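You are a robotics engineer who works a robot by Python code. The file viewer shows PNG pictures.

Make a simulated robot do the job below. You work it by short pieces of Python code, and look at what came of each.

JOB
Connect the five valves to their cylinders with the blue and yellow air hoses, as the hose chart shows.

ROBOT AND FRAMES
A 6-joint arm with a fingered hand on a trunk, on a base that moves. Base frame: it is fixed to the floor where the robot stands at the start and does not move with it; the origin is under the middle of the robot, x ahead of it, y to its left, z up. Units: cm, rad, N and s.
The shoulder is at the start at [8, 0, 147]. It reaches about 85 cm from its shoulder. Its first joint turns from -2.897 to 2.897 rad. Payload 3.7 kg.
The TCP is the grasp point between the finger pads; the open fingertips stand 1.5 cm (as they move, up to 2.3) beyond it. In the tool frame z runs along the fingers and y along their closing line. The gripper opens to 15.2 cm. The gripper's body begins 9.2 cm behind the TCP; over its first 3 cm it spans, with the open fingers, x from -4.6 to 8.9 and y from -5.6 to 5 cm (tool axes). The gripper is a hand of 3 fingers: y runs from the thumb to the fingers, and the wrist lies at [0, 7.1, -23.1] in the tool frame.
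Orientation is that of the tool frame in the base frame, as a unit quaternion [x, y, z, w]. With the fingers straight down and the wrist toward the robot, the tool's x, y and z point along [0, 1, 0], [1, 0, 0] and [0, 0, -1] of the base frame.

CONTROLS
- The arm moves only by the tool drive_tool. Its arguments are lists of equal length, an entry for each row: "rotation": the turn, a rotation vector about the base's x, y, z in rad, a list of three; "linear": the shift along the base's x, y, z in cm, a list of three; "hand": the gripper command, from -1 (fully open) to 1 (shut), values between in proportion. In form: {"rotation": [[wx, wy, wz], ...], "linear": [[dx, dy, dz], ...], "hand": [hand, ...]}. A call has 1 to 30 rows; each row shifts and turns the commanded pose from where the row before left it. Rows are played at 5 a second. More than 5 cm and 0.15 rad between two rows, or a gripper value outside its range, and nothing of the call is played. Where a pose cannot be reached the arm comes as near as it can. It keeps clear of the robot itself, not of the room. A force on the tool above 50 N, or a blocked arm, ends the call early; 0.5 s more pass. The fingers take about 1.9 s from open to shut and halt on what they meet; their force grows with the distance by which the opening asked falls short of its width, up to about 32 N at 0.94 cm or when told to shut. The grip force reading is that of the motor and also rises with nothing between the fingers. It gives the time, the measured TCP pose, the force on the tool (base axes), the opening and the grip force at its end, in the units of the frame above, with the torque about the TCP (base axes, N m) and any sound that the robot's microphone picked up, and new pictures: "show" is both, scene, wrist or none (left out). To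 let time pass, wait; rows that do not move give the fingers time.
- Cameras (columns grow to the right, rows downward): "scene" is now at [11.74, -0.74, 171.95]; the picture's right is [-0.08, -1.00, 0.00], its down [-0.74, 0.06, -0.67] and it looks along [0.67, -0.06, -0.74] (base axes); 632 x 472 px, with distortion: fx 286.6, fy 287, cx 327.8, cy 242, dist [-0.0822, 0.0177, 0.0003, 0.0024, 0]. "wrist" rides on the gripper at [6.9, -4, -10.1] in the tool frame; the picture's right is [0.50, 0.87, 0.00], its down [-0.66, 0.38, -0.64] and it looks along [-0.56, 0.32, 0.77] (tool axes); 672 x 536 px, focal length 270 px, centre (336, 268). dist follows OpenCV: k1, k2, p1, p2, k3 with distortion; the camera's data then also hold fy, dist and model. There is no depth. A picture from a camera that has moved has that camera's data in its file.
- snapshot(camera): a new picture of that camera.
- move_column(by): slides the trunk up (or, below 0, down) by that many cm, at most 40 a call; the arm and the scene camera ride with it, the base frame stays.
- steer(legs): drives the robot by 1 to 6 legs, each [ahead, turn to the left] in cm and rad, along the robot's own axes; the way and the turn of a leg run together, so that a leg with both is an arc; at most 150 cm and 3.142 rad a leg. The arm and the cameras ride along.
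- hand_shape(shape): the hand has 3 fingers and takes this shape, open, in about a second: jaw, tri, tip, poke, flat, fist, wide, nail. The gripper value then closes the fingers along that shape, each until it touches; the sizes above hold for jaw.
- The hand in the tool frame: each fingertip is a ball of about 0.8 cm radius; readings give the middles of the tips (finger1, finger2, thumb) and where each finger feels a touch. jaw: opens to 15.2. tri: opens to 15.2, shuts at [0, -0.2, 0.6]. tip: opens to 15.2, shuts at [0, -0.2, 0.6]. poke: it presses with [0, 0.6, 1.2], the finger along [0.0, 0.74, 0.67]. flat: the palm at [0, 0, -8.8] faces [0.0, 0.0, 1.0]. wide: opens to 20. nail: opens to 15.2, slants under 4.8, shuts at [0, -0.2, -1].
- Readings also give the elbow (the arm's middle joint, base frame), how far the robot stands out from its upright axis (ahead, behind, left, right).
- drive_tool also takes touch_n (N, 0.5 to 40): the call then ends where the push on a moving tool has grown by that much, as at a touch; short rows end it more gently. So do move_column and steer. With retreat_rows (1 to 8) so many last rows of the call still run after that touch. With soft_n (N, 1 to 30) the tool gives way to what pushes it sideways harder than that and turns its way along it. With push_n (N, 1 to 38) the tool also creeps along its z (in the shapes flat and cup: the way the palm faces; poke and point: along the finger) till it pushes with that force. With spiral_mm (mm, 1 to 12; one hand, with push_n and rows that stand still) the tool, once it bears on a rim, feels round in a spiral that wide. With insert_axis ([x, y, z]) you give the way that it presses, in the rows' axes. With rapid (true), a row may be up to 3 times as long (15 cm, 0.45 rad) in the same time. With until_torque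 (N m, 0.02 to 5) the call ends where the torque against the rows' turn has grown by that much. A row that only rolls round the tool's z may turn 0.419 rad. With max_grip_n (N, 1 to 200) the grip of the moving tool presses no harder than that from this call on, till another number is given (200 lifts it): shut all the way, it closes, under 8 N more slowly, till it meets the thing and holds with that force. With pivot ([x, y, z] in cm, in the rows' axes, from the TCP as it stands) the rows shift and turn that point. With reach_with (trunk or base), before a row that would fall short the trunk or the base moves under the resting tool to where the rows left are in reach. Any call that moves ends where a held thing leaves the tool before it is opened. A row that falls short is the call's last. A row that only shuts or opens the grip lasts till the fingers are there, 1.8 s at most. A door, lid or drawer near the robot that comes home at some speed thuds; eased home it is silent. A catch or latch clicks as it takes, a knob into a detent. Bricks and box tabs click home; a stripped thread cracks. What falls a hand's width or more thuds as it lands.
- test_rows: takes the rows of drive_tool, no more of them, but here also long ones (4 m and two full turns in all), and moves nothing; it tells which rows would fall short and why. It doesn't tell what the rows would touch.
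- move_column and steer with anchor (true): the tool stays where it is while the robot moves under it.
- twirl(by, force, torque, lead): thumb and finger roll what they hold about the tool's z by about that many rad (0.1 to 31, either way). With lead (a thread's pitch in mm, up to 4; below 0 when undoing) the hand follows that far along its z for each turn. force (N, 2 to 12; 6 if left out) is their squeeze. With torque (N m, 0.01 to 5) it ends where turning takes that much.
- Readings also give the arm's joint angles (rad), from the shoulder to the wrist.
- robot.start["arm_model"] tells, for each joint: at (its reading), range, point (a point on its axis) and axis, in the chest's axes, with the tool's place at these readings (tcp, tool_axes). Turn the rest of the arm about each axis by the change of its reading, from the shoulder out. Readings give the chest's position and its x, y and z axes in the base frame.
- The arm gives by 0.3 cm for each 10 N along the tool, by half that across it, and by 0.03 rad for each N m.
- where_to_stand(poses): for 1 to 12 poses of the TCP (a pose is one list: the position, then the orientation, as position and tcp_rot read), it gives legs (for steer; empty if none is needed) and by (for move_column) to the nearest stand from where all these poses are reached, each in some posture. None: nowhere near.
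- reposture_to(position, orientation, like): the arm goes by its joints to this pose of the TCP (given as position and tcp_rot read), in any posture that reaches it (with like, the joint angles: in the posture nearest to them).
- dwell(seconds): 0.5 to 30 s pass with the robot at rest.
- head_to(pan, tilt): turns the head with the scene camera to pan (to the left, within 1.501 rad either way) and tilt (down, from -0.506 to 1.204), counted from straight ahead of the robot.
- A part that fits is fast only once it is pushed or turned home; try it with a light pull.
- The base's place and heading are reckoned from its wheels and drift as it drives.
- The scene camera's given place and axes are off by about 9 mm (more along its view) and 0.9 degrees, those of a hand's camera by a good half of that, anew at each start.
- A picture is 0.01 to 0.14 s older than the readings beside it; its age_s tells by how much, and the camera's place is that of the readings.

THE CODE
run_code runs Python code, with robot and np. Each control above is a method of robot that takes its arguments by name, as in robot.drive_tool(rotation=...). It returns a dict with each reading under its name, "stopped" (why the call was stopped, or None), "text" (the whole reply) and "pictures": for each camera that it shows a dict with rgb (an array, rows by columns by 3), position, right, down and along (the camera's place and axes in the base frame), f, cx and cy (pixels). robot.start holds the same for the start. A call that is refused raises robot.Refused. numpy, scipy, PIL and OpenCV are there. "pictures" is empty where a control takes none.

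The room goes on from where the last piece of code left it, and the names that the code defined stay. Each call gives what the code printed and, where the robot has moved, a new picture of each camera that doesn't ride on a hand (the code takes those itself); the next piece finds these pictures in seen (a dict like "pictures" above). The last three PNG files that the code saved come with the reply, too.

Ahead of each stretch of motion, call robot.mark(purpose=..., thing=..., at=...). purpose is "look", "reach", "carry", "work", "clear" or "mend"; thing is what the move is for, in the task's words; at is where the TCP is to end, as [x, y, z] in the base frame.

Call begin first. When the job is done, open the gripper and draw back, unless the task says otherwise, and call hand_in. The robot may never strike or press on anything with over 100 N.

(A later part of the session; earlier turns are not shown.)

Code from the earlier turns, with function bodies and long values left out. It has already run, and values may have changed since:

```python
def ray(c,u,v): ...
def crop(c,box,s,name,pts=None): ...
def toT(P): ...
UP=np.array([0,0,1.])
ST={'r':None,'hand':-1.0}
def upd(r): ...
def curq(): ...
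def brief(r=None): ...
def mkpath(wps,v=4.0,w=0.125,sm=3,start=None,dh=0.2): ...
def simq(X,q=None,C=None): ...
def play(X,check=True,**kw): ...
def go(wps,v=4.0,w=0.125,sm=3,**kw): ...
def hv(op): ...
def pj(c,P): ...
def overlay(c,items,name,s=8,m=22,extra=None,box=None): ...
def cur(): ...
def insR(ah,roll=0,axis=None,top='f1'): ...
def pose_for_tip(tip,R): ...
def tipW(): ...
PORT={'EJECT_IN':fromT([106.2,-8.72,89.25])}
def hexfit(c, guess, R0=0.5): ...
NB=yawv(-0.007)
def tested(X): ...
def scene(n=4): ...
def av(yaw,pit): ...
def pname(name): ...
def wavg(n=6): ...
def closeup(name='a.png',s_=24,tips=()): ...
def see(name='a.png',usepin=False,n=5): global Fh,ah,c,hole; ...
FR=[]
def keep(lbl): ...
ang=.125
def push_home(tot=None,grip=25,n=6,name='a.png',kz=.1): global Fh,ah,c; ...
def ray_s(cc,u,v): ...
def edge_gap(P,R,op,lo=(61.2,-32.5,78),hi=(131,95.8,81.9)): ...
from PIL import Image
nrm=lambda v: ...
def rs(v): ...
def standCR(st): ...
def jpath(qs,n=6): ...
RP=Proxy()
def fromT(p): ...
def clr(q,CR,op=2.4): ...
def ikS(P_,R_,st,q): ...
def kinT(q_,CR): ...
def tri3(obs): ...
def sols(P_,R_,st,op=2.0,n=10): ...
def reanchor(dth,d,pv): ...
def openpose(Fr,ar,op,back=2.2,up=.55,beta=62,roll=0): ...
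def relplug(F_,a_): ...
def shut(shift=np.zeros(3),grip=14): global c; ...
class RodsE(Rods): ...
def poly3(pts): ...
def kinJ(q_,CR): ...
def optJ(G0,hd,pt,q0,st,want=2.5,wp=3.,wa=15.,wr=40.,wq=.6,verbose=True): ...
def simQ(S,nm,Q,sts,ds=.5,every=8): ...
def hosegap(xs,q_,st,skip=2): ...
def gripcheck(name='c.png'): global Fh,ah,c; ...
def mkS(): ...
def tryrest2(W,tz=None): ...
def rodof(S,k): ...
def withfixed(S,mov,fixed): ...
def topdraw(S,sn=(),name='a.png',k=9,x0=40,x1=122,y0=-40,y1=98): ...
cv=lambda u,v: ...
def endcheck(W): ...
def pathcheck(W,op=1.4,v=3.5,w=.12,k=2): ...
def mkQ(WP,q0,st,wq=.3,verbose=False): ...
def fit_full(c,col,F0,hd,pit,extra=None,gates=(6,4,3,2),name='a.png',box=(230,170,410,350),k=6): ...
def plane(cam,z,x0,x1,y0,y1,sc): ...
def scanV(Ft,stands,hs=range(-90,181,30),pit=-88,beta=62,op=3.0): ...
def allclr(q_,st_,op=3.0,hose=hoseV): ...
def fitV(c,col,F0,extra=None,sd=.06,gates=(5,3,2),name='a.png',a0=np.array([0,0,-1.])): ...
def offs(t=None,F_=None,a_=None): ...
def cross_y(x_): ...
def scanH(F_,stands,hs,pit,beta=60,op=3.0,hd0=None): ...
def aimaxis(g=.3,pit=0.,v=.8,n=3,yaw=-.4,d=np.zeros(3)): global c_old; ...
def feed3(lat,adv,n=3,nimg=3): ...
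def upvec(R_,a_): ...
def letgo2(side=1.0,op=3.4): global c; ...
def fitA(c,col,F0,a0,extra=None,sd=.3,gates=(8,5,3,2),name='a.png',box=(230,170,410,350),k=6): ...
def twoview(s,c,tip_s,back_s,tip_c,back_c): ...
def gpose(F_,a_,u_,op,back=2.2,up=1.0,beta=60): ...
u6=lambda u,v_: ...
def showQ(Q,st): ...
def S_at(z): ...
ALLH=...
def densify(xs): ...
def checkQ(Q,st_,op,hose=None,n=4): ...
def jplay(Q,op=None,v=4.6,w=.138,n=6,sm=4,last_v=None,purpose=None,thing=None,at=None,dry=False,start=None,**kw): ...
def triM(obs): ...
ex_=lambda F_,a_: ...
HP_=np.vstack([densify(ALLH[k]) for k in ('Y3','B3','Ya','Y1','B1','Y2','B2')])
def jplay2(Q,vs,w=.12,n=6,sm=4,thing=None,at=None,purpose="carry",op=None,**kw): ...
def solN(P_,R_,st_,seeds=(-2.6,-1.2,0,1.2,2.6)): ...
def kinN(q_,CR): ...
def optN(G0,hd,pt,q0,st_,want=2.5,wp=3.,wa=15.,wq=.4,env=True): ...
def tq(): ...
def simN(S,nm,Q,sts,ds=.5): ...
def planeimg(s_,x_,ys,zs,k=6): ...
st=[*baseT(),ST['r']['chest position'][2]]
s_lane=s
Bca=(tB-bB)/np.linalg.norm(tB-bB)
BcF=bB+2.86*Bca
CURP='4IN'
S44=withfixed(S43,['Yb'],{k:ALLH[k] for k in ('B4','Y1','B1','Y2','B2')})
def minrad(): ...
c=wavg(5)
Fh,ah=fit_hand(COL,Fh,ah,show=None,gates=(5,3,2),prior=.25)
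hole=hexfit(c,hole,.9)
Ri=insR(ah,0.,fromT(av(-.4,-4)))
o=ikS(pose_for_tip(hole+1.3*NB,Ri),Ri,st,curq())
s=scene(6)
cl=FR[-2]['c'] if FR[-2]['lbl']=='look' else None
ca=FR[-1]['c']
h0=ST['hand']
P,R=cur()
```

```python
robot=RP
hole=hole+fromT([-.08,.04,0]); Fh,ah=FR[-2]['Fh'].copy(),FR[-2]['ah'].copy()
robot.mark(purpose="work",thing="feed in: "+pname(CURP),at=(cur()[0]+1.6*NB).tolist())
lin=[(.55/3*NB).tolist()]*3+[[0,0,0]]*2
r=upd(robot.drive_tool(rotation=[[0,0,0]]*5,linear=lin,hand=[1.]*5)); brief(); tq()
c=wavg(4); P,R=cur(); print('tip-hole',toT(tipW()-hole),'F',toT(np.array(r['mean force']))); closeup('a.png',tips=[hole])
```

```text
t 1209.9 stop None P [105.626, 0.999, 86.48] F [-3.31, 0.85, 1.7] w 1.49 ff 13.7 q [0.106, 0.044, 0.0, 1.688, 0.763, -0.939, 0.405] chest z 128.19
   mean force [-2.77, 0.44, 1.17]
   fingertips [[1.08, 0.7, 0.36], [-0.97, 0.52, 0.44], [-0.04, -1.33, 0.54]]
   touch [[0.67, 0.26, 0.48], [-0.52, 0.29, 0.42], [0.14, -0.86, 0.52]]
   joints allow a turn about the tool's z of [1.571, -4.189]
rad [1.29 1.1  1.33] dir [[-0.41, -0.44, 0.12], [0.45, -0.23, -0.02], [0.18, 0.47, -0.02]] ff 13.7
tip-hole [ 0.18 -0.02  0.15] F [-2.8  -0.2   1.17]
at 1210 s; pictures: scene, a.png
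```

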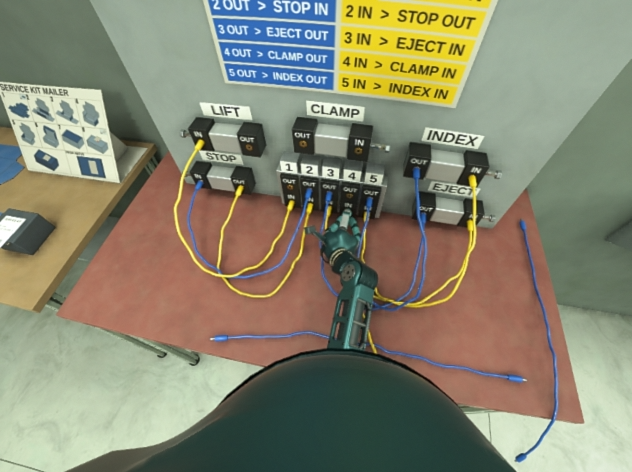

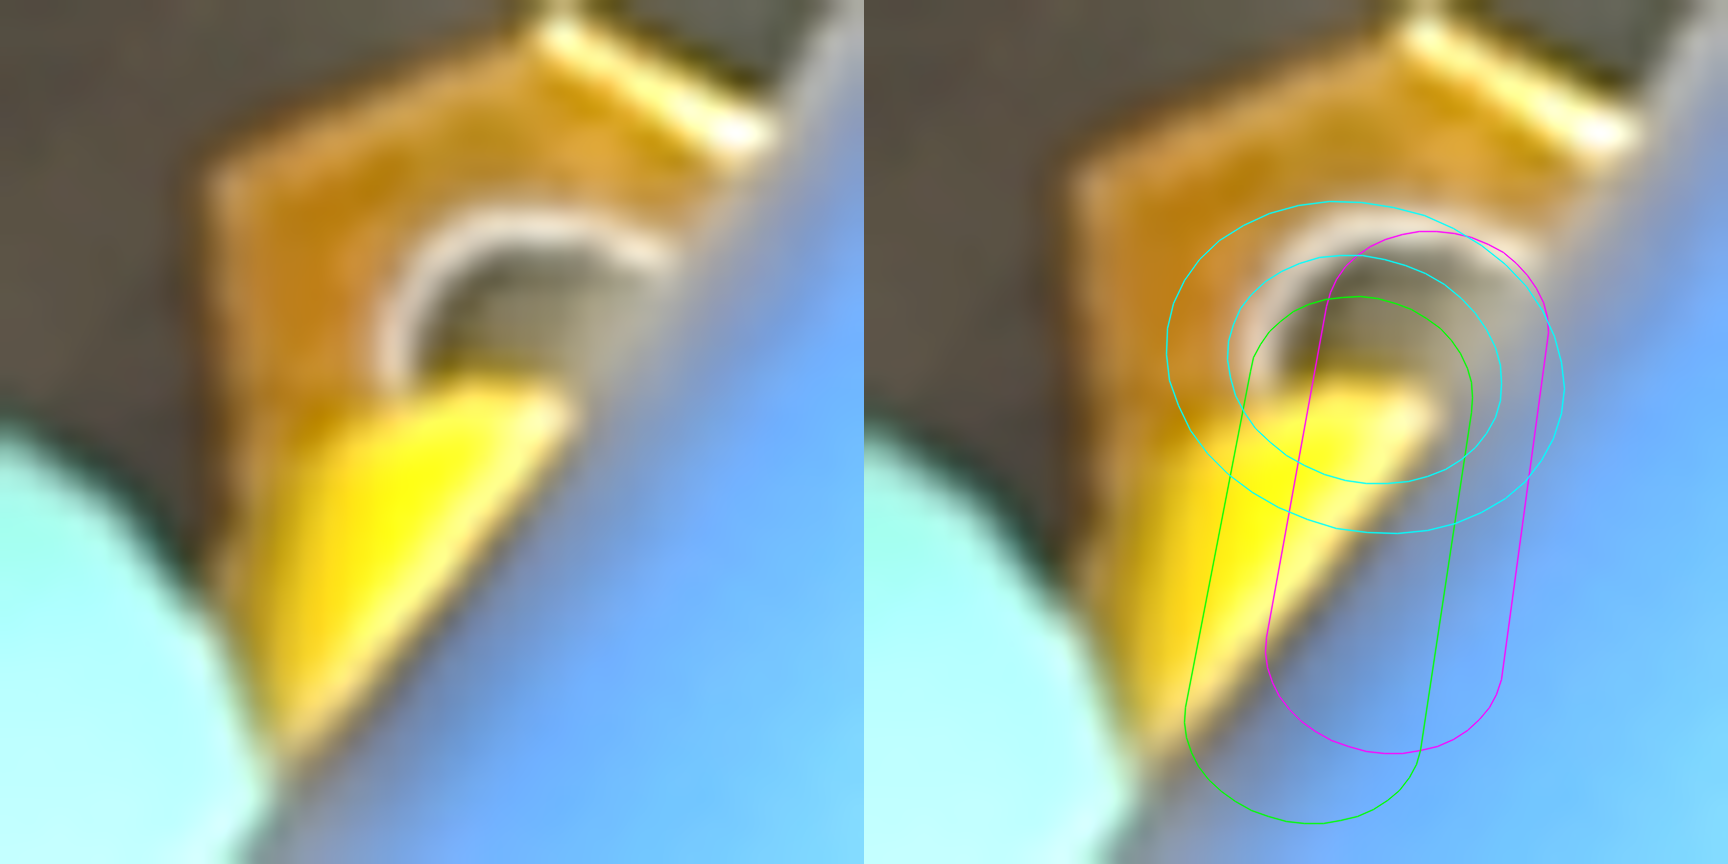

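```python
robot=RP
lin=[(.4/2*NB-.02*UP).tolist()]*2+[[0,0,0]]*2
r=upd(robot.drive_tool(rotation=[[0,0,0]]*4,linear=lin,hand=[1.]*4)); brief(); tq()
see('a.png',n=4); keep('in'); print(offs())
```

```text
t 1210.8 stop None P [105.856, 1.012, 86.41] F [-6.12, 1.32, 2.1] w 1.5 ff 13.5 q [0.105, 0.051, 0.0, 1.674, 0.766, -0.935, 0.401] chest z 128.13
   mean force [-5.69, 0.9, 2.21]
   fingertips [[1.08, 0.7, 0.36], [-0.97, 0.52, 0.44], [-0.04, -1.33, 0.54]]
   touch [[0.74, 0.32, 0.45], [-0.51, 0.37, 0.29], [0.11, -0.86, 0.48]]
   joints allow a turn about the tool's z of [1.571, -4.189]
rad [1.29 1.1  1.33] dir [[-0.34, -0.38, 0.09], [0.46, -0.15, -0.15], [0.15, 0.47, -0.06]] ff 13.5
inhand F [0.36 0.   2.08] a [0.13 0.05 0.99] beta 82.2 lat 1.3 d [1.21 1.27 1.27] back [1.58 1.77 1.64] n 16 0 rms 0.26
t 1210.8 hole [105.87  25.2   86.11] px [343.97 217.84] tip-hole [0.34 0.01 0.01] px [ 1.07 -3.98] axis [ 1.   -0.02 -0.08] F [-5.75 -0.42  2.21]
[0.73 0.43 0.69]
at 1211 s; pictures: scene, a.png
```

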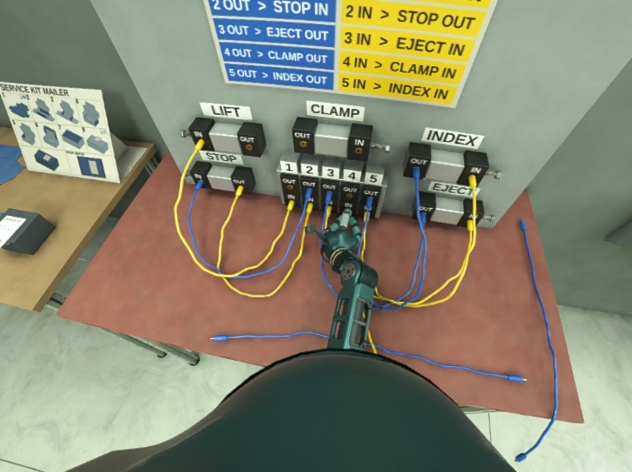

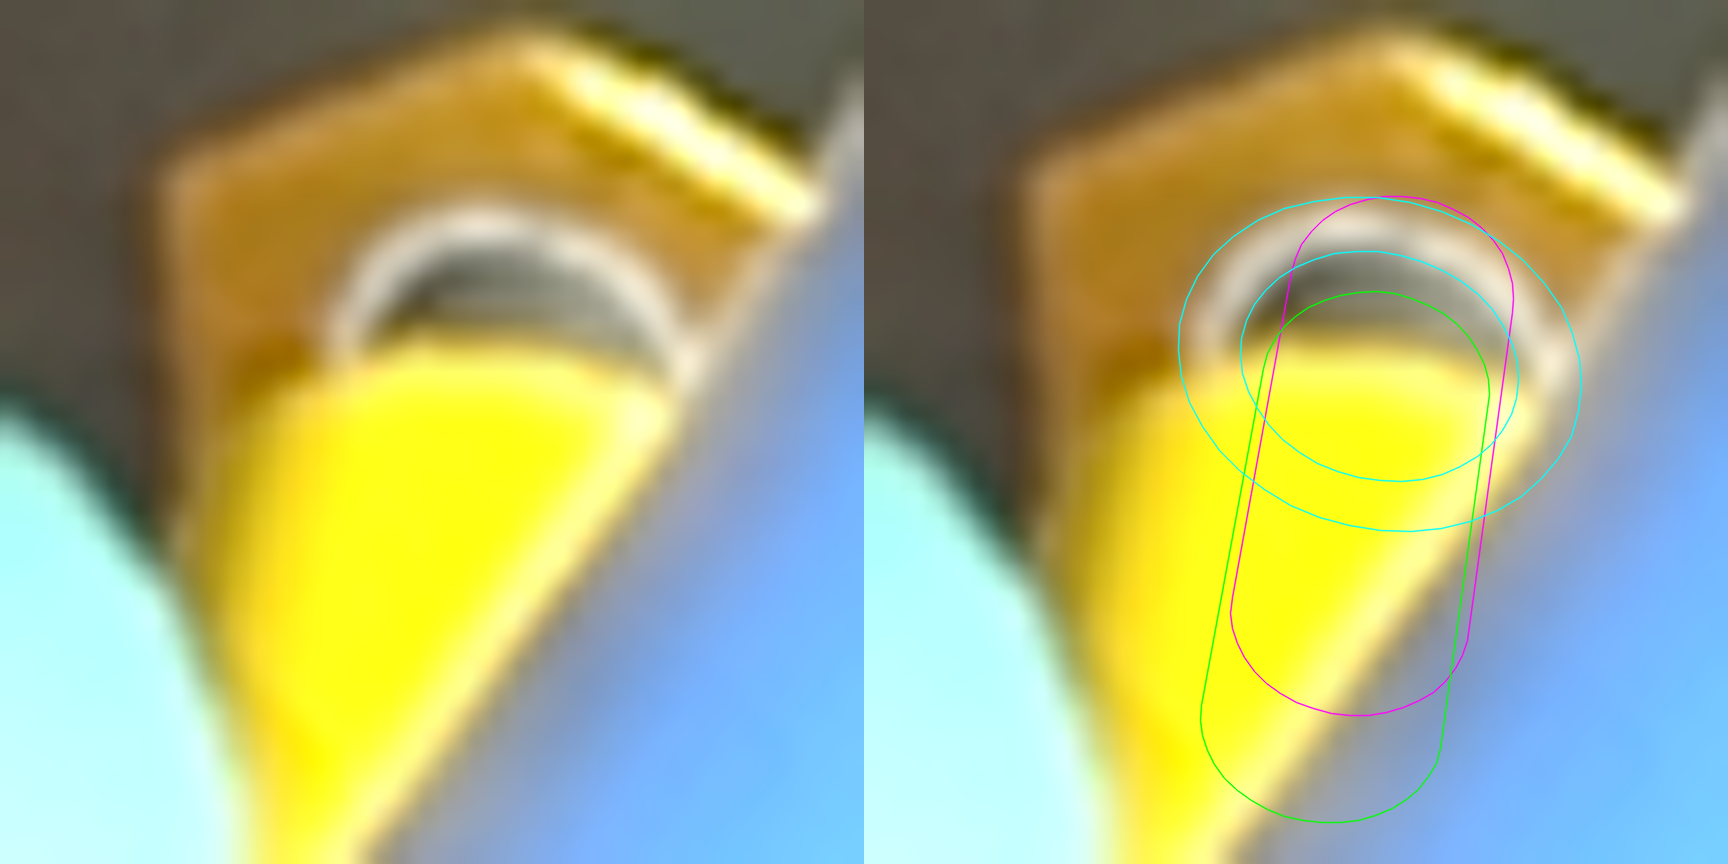

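```python
robot=RP
push_home(tot=1.85,grip=24,kz=0.); tq()
```

```text
travel 1.85
t 1212.7 stop None P [106.908, 0.887, 86.3] F [-22.54, 3.09, 1.3] w 1.53 ff 23.5 q [0.101, 0.089, 0.0, 1.621, 0.768, -0.927, 0.396] chest z 128.05
   mean force [-21.72, 3.18, 1.48]
   fingertips [[0.99, 0.61, 0.33], [-0.95, 0.54, 0.51], [-0.04, -1.33, 0.54]]
   touch [[0.7, 0.28, 0.35], [-0.54, 0.34, 0.23], [0.1, -0.86, 0.37]]
   joints allow a turn about the tool's z of [1.571, -4.014]
   heard snap
inhand F [0.36 0.05 1.99] a [0.14 0.09 0.99] beta 80.2 lat -0.3 d [1.11 1.25 1.26] back [1.49 1.6  1.61] n 49 0 rms 0.29
tip-hole [ 1.23 -0.   -0.06] axis [ 1.   -0.04 -0.05] F [-21.87  -1.86   1.48] HEARD snap
t 1214.0 stop None P [106.719, 0.824, 86.34] F [7.94, -3.19, -0.5] w 1.49 ff 23.8 q [0.099, 0.066, 0.0, 1.651, 0.766, -0.915, 0.394] chest z 128.26
   mean force [8.34, -2.78, 0.38]
   fingertips [[1.11, 0.64, 0.4], [-0.95, 0.54, 0.51], [-0.04, -1.33, 0.54]]
   touch [[0.75, 0.32, 0.57], [-0.45, 0.24, 0.29], [0.04, -0.79, 0.5]]
   joints allow a turn about the tool's z of [1.571, -4.189]
pull [ 8.75 -0.81  0.38] moved [-0.13 -0.05  0.07]
rad [1.28 1.09 1.33] dir [[-0.36, -0.32, 0.17], [0.5, -0.3, -0.22], [0.08, 0.54, -0.04]] ff 23.8
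at 1214 s; pictures: scene, a.png
```

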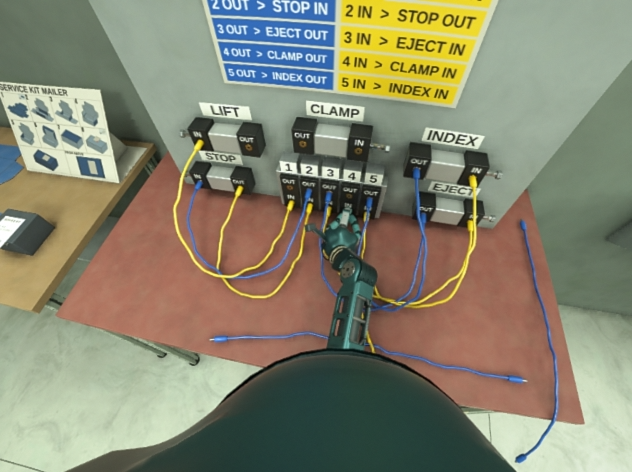

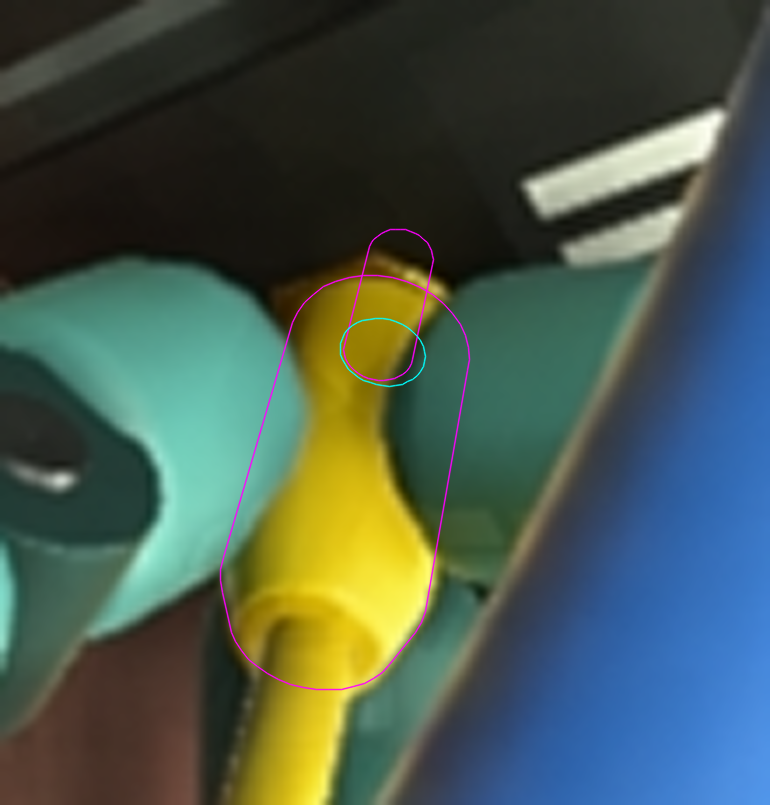

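```python
robot=RP
letgo2(side=0.,op=2.9); brief()
P,R=cur(); print(toT(P))
Image.fromarray(c['rgb']).resize((1008,804),Image.LANCZOS).save('a.png')
```

```text
t 1216.8 stop None P [103.792, 1.274, 88.36] F [1.89, 0.63, -0.1] w 2.92 ff 0.1 q [0.106, -0.01, 0.0, 1.817, 0.726, -0.986, 0.464] chest z 128.12
   fingertips [[2.07, 1.22, 0.61], [-2.02, 1.25, 0.58], [-0.04, -2.37, 0.63]]
   joints allow a turn about the tool's z of [1.571, -4.189]
[100.77  25.    88.38]
at 1217 s; pictures: scene, c.png, a.png
```

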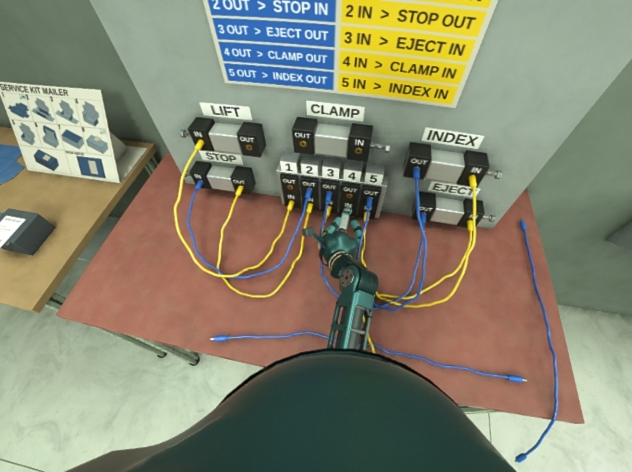

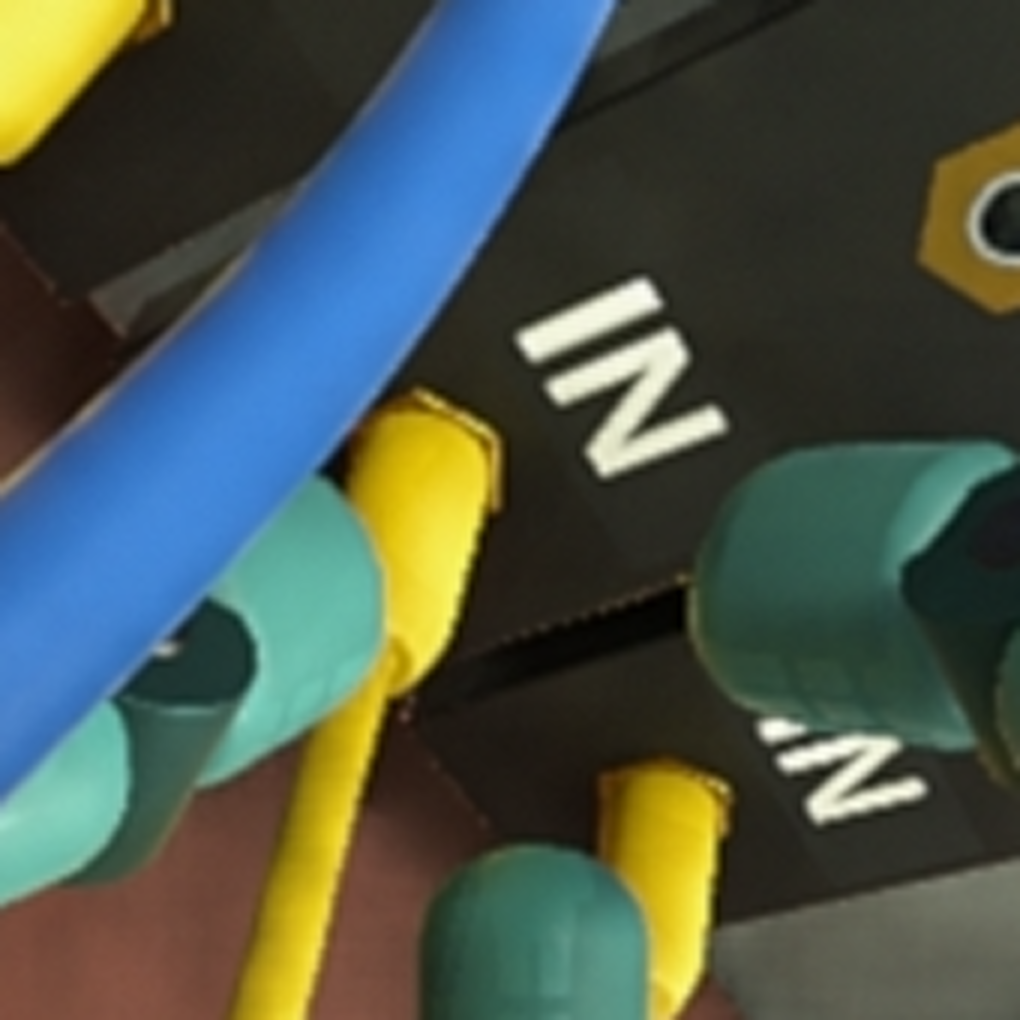

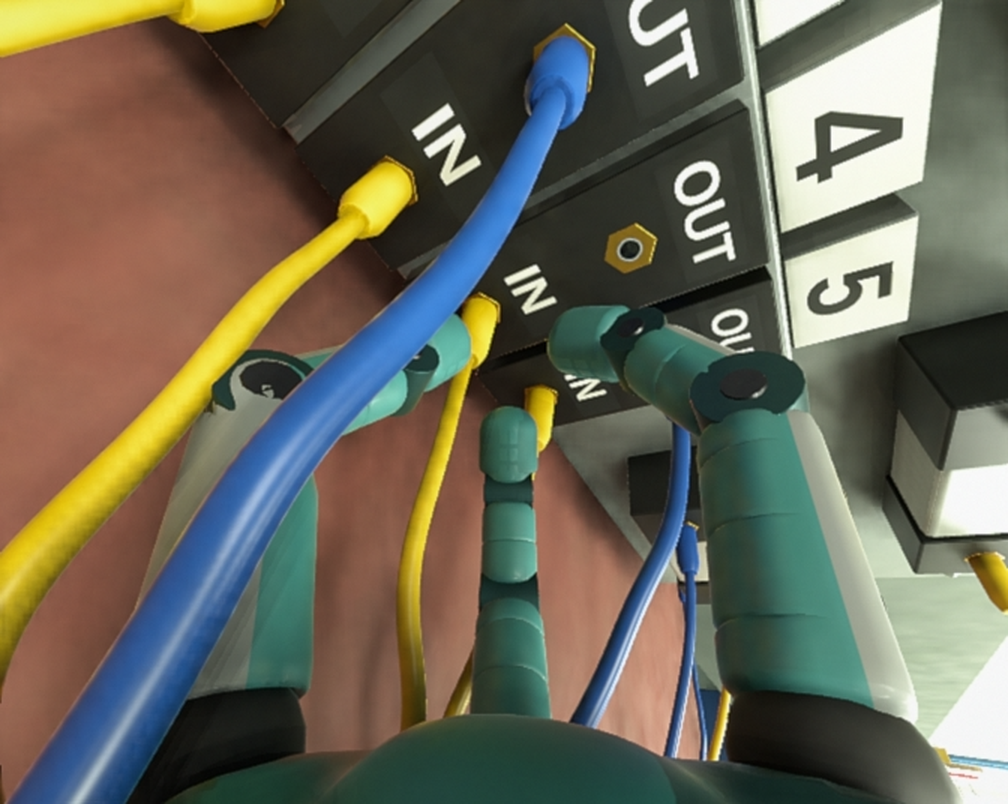

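```python
robot=RP
P,R=cur()
W=[(P+fromT([-2.5,-.2,1.0]),R,hv(1.6),1.3),(P+fromT([-6,-.5,4.5]),R,None,2.),(P+fromT([-8,-.5,11]),R,None,2.5)]
X=mkpath(W,sm=2); qs,es=simq(X); print(qs[-1].round(2),es.max())
robot.mark(purpose="clear",thing="the plugged hose",at=X[-1,:3].tolist())
r=play(tested(X)); brief(); c=wavg(2); Image.fromarray(c['rgb']).resize((1008,804),Image.LANCZOS).save('a.png')
s=scene(4); crop(s,(250,150,510,400),4,'b.png');
```

```text
[ 0.15 -0.13  2.39  0.64 -1.36  0.74] 0.0004383043360623458
t 1219.1 stop None P [96.031, 2.778, 99.42] F [0.19, 0.7, -1.1] w 1.65 ff 0.1 q [0.141, -0.129, 0.0, 2.386, 0.632, -1.36, 0.745] chest z 128.12
   fingertips [[1.45, 0.82, 0.56], [-1.33, 0.86, 0.51], [0.01, -1.62, 0.6]]
   joints allow a turn about the tool's z of [1.571, -4.189]
at 1220 s; pictures: scene, a.png, b.png
```

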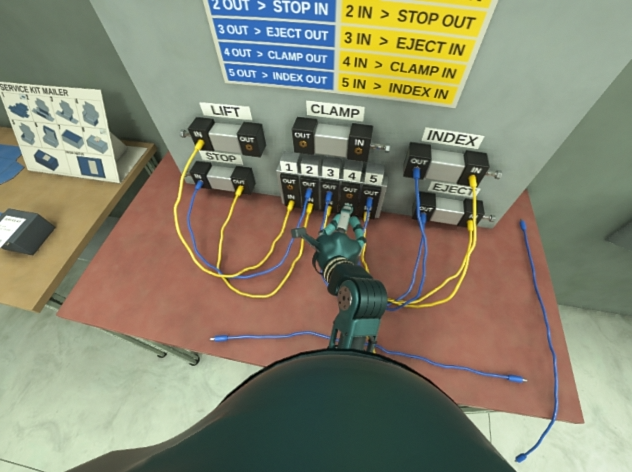

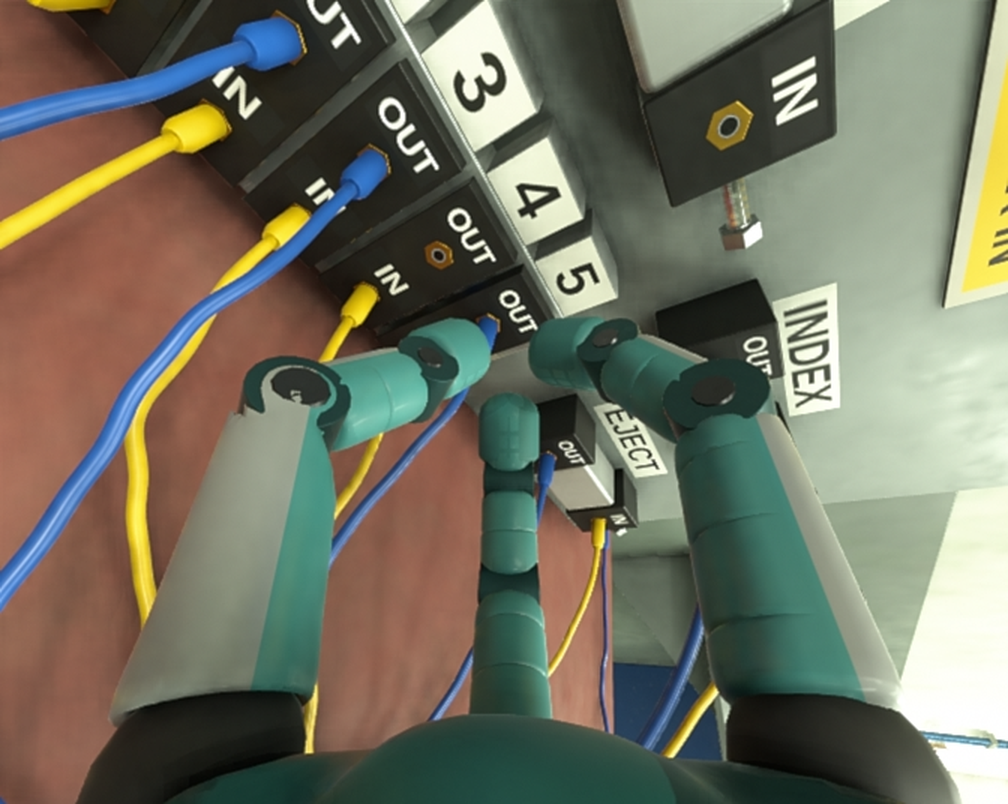

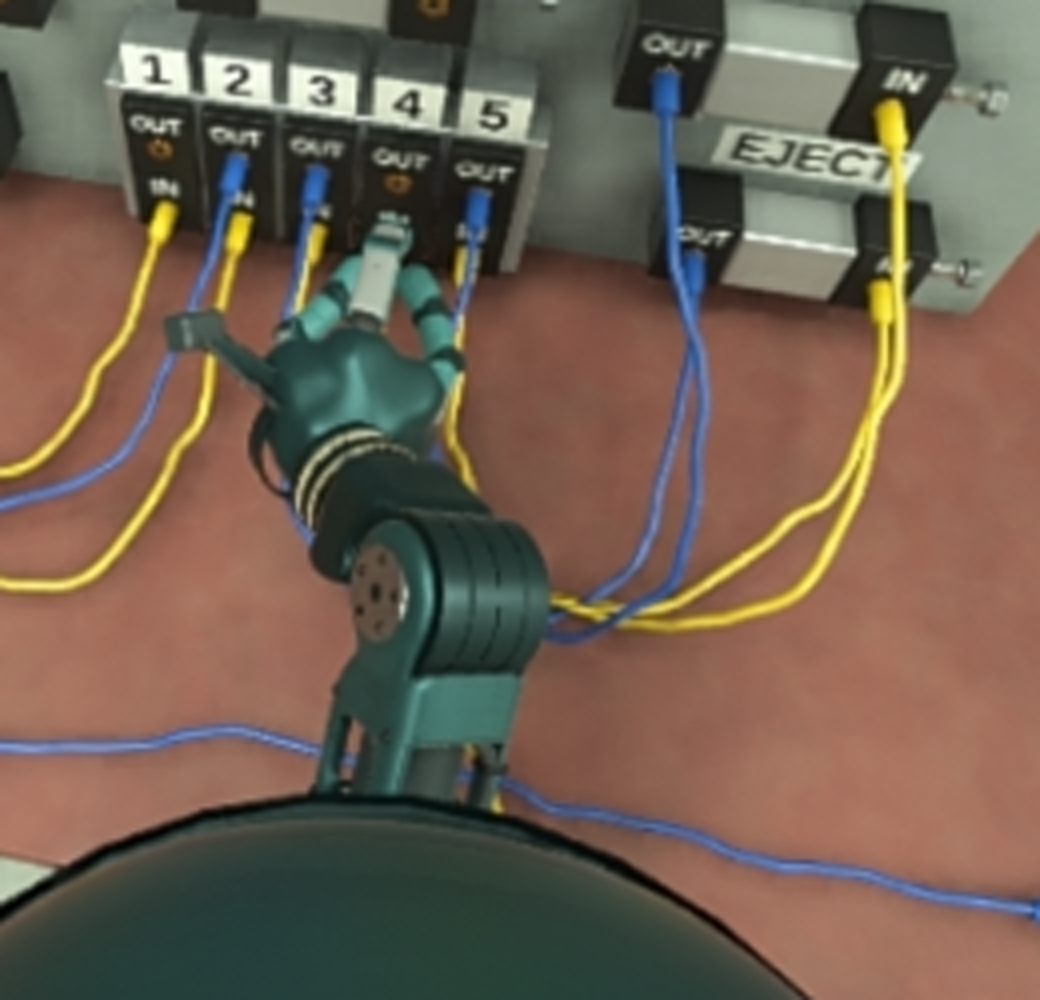

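```python
robot=RP
COL='B'; Fh=np.array([.35,.05,2.05]); ah=nrm(np.array([.2,.11,.97]))
for t in np.linspace(0,1,14)[1:]: S44.clamp('YbL',np.array([101,25.3,87.3])*(1-t)+np.array([105.9,25.2,86.1])*t,av(0,0)); S44.step()
ALLH['Yb']=rodof(S44,'Yb'); print(ALLH['Yb'][-1].round(1)); HALL=np.vstack([densify(x_) for x_ in ALLH.values()]); HP_=np.vstack([densify(ALLH[k]) for k in ('Y3','B3','Ya','Y1','B1','Y2','B2','Yb')])
scanH(BcF,[st],(-30,-15,0,15),ang(Bca)[1],hd0=ang(Bca)[0],beta=64)
Pg,Rg=openpose(fromT(BcF),fromT(Bca),5.,back=2.2,up=1.2,beta=64,roll=-12); ug=upvec(Rg,fromT(Bca)); print('ug',toT(ug))
qg=ikS(Pg,Rg,st,np.array([1.65,.4,1.2,.5,-1.2,2.4])); qpre=ikS(Pg+5*ug-1.5*UP,Rg,st,qg[0]); qhi=ikS(Pg+9*ug+12*UP,Rg,st,qpre[0]); print(qg,qpre,qhi)
Q=[curq(),np.array([.42,.2,2.45,.55,-1.8,1.0]),np.array([1.0,.45,2.25,.35,-1.85,1.65]),qhi[0],qpre[0]]
checkQ(Q,st,4.,n=6)
```

```text
[55.   2.9 61.3]
[np.float64(41.65464610646332), np.float64(20.78888077077524), np.float64(3.4190739754989465), 128.22]
    (-30, [1.69, 0.55, 0.92, 0.56, -1.22, 2.26], 8.7, 4.37)
    (-15, [1.67, 0.4, 1.18, 0.45, -1.09, 2.51], 8.4, 4.57)
    (0, [1.63, 0.28, 1.34, 0.27, -0.94, 2.8], 7.7, 4.23)
ug [-0.92  0.01  0.38]
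(array([ 1.67,  0.37,  1.21,  0.43, -1.06,  2.55]), np.float64(0.0), 'cam-table', np.float64(-2.7)) (array([ 1.78,  0.38,  1.21,  0.48, -1.12,  2.44]), np.float64(0.0), 'cam-table', np.float64(-2.2)) (array([ 1.87,  0.48,  1.64,  0.47, -1.62,  2.61]), np.float64(0.0), 'cam-table', np.float64(12.8))
[ 0.42  0.2   2.45  0.55 -1.8   1.  ] [ 95.  10. 106.] [-21.  -6.] -4 armT,handT,hand-hose,arm-hose,env [ 8.9 15.7  0.  11.1  5.5] hand-cyl
[ 1.    0.45  2.25  0.35 -1.85  1.65] [ 78. -20. 105.] [-83. -25.] 10 armT,handT,hand-hose,arm-hose,env [ 9.7 20.5  1.5 10.7  6.9] hand-cyl
[ 1.87  0.48  1.64  0.47 -1.62  2.61] [ 44. -25.  87.] [153. -79.] -24 armT,handT,hand-hose,arm-hose,env [12.9  9.3  9.6 12.2 12.8] cam-table
[ 1.78  0.38  1.21  0.48 -1.12  2.44] [ 48. -25.  72.] [153. -79.] -24 armT,handT,hand-hose,arm-hose,env [12.7  9.3  3.3 11.7 -2.2] cam-table
at 1220 s; pictures: none, as the robot has not moved
```

```python
robot=RP
def minQ(Q,st_,op,hose,n=8,skip=('cam-table',)):
    m=[99,99]
    for i in range(len(Q)-1):
        for t in np.linspace(0,1,n+1)[1:]:
            q_=np.array(Q[i])*(1-t)+np.array(Q[i+1])*t; cl_=clr(q_,standCR(st_),op); a_=allclr(q_,st_,op,hose)
            m=[min(m[0],a_[1],*[v for k,v in cl_.items() if k not in skip]),min(m[1],a_[2],a_[3])]
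    return np.round(m,1)
Q=[curq(),np.array([.3,.25,2.5,.55,-1.6,.85]),np.array([.95,.5,2.33,.35,-1.8,1.55]),qhi[0],qpre[0]]
checkQ(Q,st,3.5,n=8); m=minQ(Q,st,3.5,HALL); print(m)
if m.min()>=3:
    robot.mark(purpose="reach",thing="the blue hose's plug (valve 1 OUT)",at=Pg.tolist())
    ps=jpath(Q,6); h0=ST['hand']; W=[(P_,R_,h0+(hv(5.)-h0)*np.clip((i-10)/6,0,1),4.7 if i<21 else 3.) for i,(P_,R_) in enumerate(ps)]
    X=mkpath(W,w=.138,sm=4); print(len(X)); r=play(tested(X)); brief()
    c=wavg(4); c_pre=c; overlay(c,[(fromT(BcF),fromT(Bca))],'a.png',5,box=(210,180,410,380))
```

```text
[ 0.3   0.25  2.5   0.55 -1.6   0.85] [ 98.  15. 115.] [-13.  14.] -5 armT,handT,hand-hose,arm-hose,env [ 9.  16.5  6.  11.1  3.5] hand-cyl
[ 0.95  0.5   2.33  0.35 -1.8   1.55] [ 81. -20. 112.] [-77. -13.] 13 armT,handT,hand-hose,arm-hose,env [10.2 27.   7.7 10.7  3.8] hand-cyl
[ 1.87  0.48  1.64  0.47 -1.62  2.61] [ 44. -25.  87.] [153. -79.] -24 armT,handT,hand-hose,arm-hose,env [13.7 10.6 11.  12.7 12.8] cam-table
[ 1.78  0.38  1.21  0.48 -1.12  2.44] [ 48. -25.  72.] [153. -79.] -24 armT,handT,hand-hose,arm-hose,env [12.7  9.3  3.3 11.7 -2.2] cam-table
[3.5 3.3]
36
t 1227.6 stop None P [40.936, -35.299, 71.67] F [0.8, 0.01, 0.3] w 4.96 ff 0.1 q [1.782, 0.384, 0.0, 1.211, 0.478, -1.124, 2.443] chest z 128.12
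   fingertips [[2.93, 1.68, 0.56], [-2.88, 1.73, 0.63], [-0.02, -3.31, 0.6]]
   joints allow a turn about the tool's z of [0.349, -1.222]
at 1228 s; pictures: scene, a.png
```

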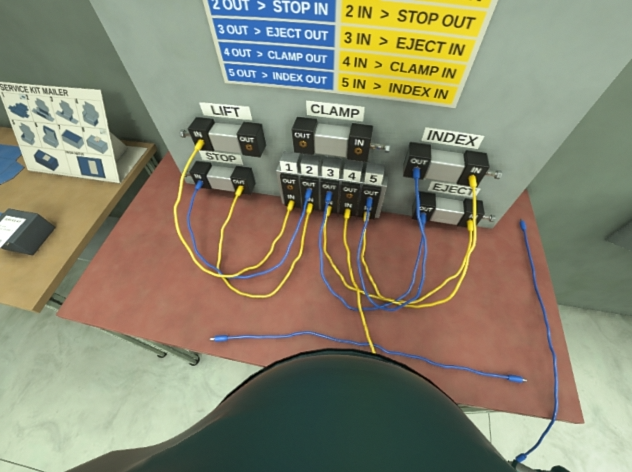

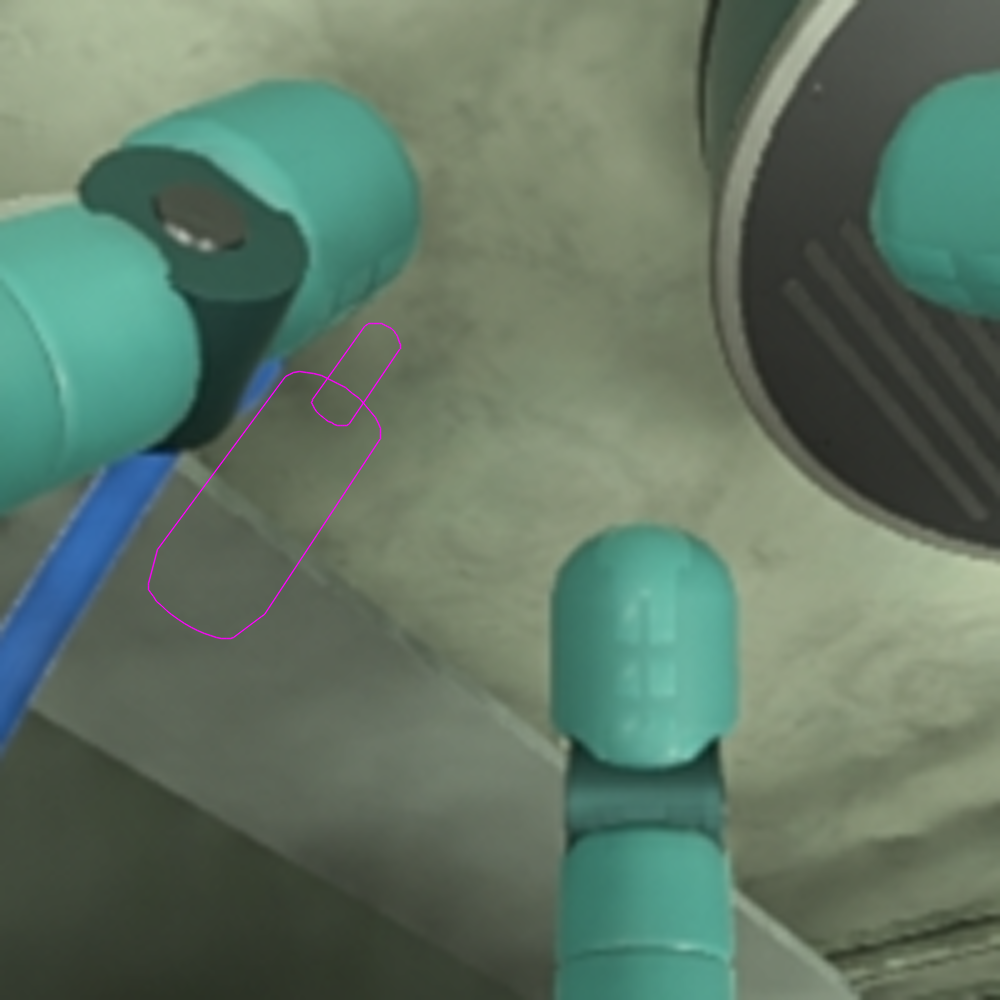

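```python
robot=RP
n_=np.cross(ray(c,236.5,273.5),ray(c,211.5,317.5)); o1=np.array(s_lane['position']); o2=np.array(c['position'])
for px_ in ((525,454.3),(515,460.2)):
    d=ray_s(s_lane,*px_); X_=o1+d*((o2-o1)@n_)/(d@n_); print(toT(X_).round(2),pj(c,X_))
Bk,a_=twoview(s_lane,c,(525,454.3),(515,460.2),(247.5,255.5),(247.5+25,255.5-44))
BcF=Bk+2.86*a_; Bca=a_
overlay(c,[(fromT(BcF),fromT(Bca))],'a.png',5,box=(190,150,390,350)); relplug(fromT(BcF),fromT(Bca));
```

```text
[ 53.4  -26.27  70.15] [[241.02 265.54]]
[ 51.78 -26.38  65.39] [[276.68 202.79]]
[ 53.08 -26.29  69.54] 0.43 [-0.32 -0.02 -0.95] [-176.  -71.]
left 0.97 up -3.99 back 3.25 beta 67.9 skew 6.6
at 1228 s; pictures: a.png
```

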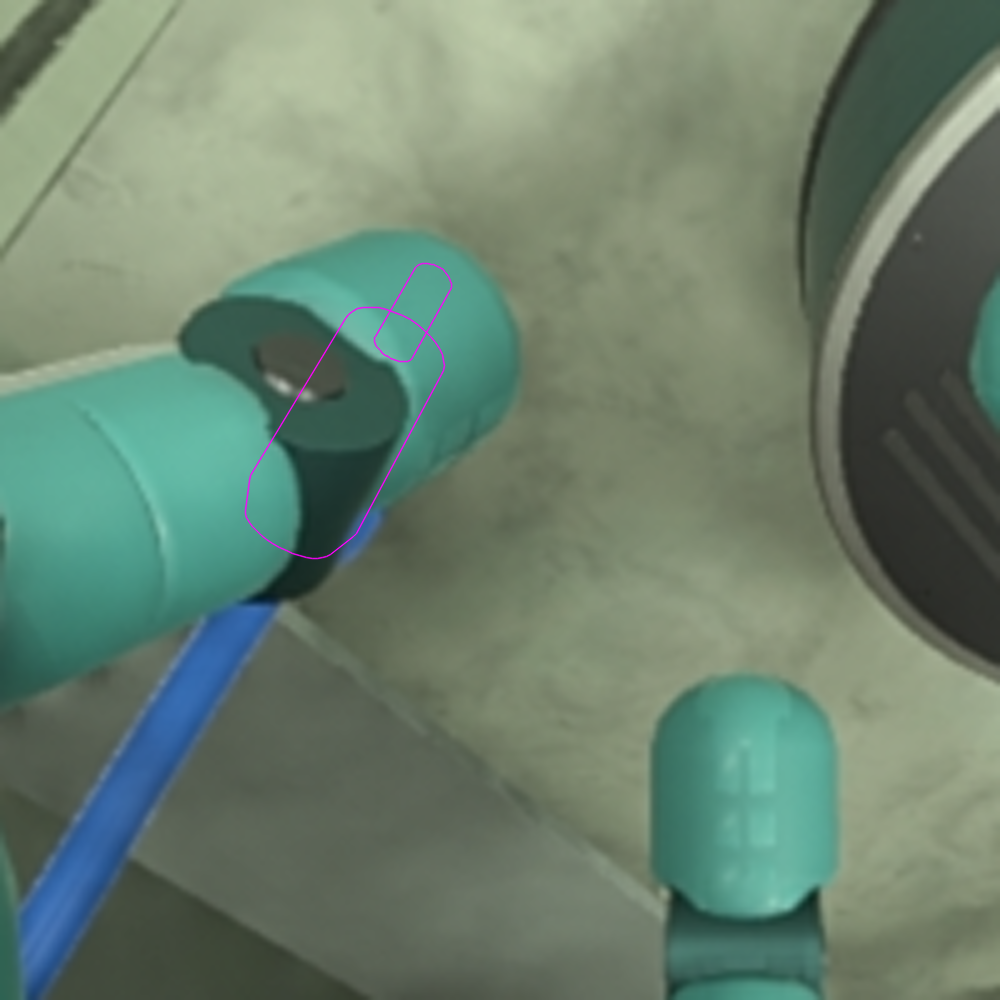

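```python
robot=RP
BcF=np.array([52.3,-26.2,67.3]); Bca=av(180,-70); F2,a2=fromT(BcF),fromT(Bca)
Pg,Rg=gpose(F2,a2,ug,3.2,back=2.2,up=1.2,beta=65); ug=upvec(Rg,a2)
o=ikS(Pg,Rg,st,curq()); print(o,edge_gap(Pg,Rg,3.2))
P1=Pg+3.6*ug+.6*a2
robot.mark(purpose="reach",thing="the blue hose's plug (valve 1 OUT)",at=Pg.tolist())
r=go([(P1,Rg,hv(4.4),1.5)],sm=2); brief()
c=wavg(4); c_pre=c; F2,a2=fitA(c,'B',BcF,Bca,sd=.15,gates=(12,8,5,3,2),box=(220,180,370,330),k=6); relplug(F2,a2)
tip_c=pj(c,F2+1.3*a2)[0]; bk_c=pj(c,F2-2.86*a2)[0]
t1=triM([('s',s_lane,(515,460.2)),('c',c,tip_c)]); t2=triM([('s',s_lane,(525,454.3)),('c',c,bk_c)])
```

```text
(array([ 1.68,  0.36,  1.13,  0.54, -0.93,  2.4 ]), np.float64(0.0), 'cam-table', np.float64(-4.0)) (np.float64(4.72), 27)
t 1228.7 stop None P [42.013, -36.534, 70.13] F [-0.49, -0.51, 0.0] w 4.09 ff 0.1 q [1.768, 0.36, 0.0, 1.166, 0.571, -0.993, 2.344] chest z 128.12
   fingertips [[2.42, 1.39, 0.64], [-2.47, 1.35, 0.56], [0.01, -2.84, 0.63]]
   joints allow a turn about the tool's z of [0.349, -1.222]
[ 51.84 -26.33  67.39] [-0.34  0.05 -0.94] [171. -70.] 88 20
left 0.21 up -1.8 back 1.79 beta 65.1 skew -2.9
[ 51.7  -26.11  65.78] [0.1, 0.1]
[ 53.25 -26.34  69.79] [0.18, 0.18]
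at 1229 s; pictures: scene, a.png
```

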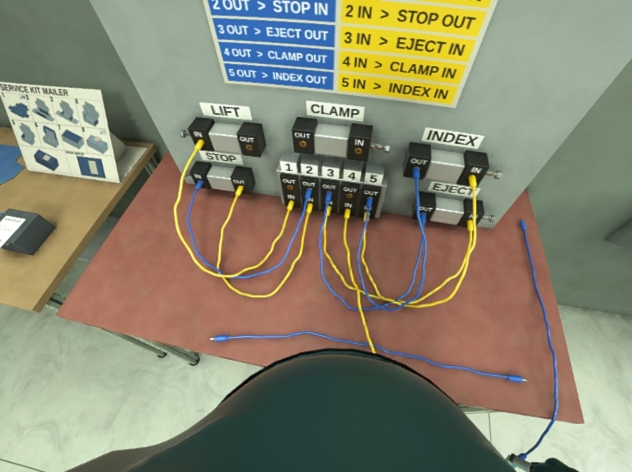

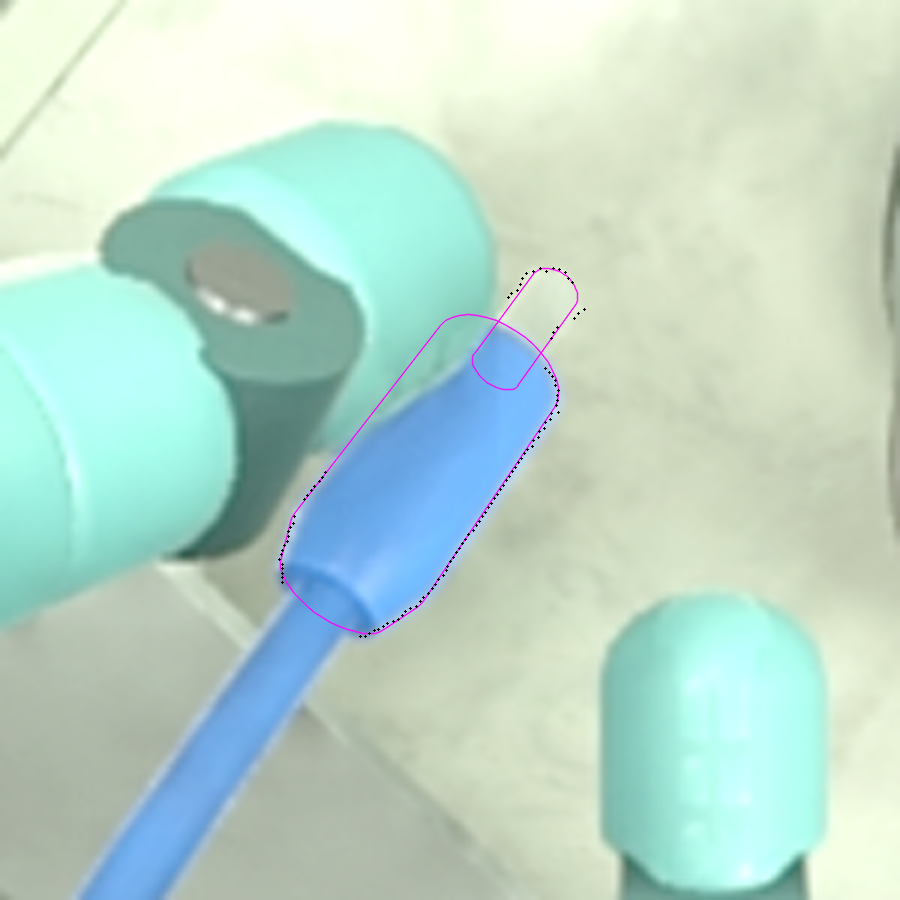

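```python
robot=RP
a_=nrm(t1-t2); F2=F2+.3*(fromT(t2+2.86*a_)-F2); a2=nrm(a2+fromT(a_))
Pg,Rg=gpose(F2,a2,ug,3.3,back=2.15,up=1.25,beta=66); ug=upvec(Rg,a2)
o=ikS(Pg,Rg,st,curq()); eg=edge_gap(Pg,Rg,3.3); print(o,eg); assert eg[0]>1.5
r=go([(Pg+2.6*ug,Rg,hv(3.3),.8),(Pg,Rg,hv(3.3),1.0)],sm=2); brief()
c=wavg(4); c_near=c
F3,a3=fitA(c,'B',toT(F2),toT(a2),sd=.1,box=(270,180,400,310),k=8); relplug(F3,a3)
t1=triM([('c',c_pre,tip_c),('c',c,pj(c,F3+1.3*a3)[0])]); t2=triM([('c',c_pre,bk_c),('c',c,pj(c,F3-2.86*a3)[0])]); a_=(t1-t2)/np.linalg.norm(t1-t2); print(np.linalg.norm(t1-t2)); relplug(fromT(t2+2.86*a_),fromT(a_));
```

```text
(array([ 1.67,  0.41,  1.08,  0.48, -0.95,  2.46]), np.float64(0.0), 'cam-table', np.float64(-4.3)) (np.float64(4.76), 27)
t 1230.0 stop None P [45.258, -37.61, 69.32] F [0.3, 0.1, -1.0] w 3.25 ff 0.0 q [1.67, 0.396, 0.0, 1.094, 0.478, -0.953, 2.463] chest z 128.12
   fingertips [[2.13, 1.24, 0.6], [-2.1, 1.16, 0.61], [-0.08, -2.46, 0.53]]
   joints allow a turn about the tool's z of [0.349, -1.047]
[ 51.96 -26.25  67.3 ] [-0.35  0.05 -0.94] [171. -69.] 144 25
left 0.03 up 1.29 back 2.2 beta 65.9 skew -0.4
[ 51.53 -26.13  65.95] [0.02, 0.02]
[ 53.04 -26.29  69.82] [0.01, 0.01]
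4.157657715956616
left -0.06 up 1.17 back 2.34 beta 65.0 skew 0.5
at 1230 s; pictures: scene, a.png
```

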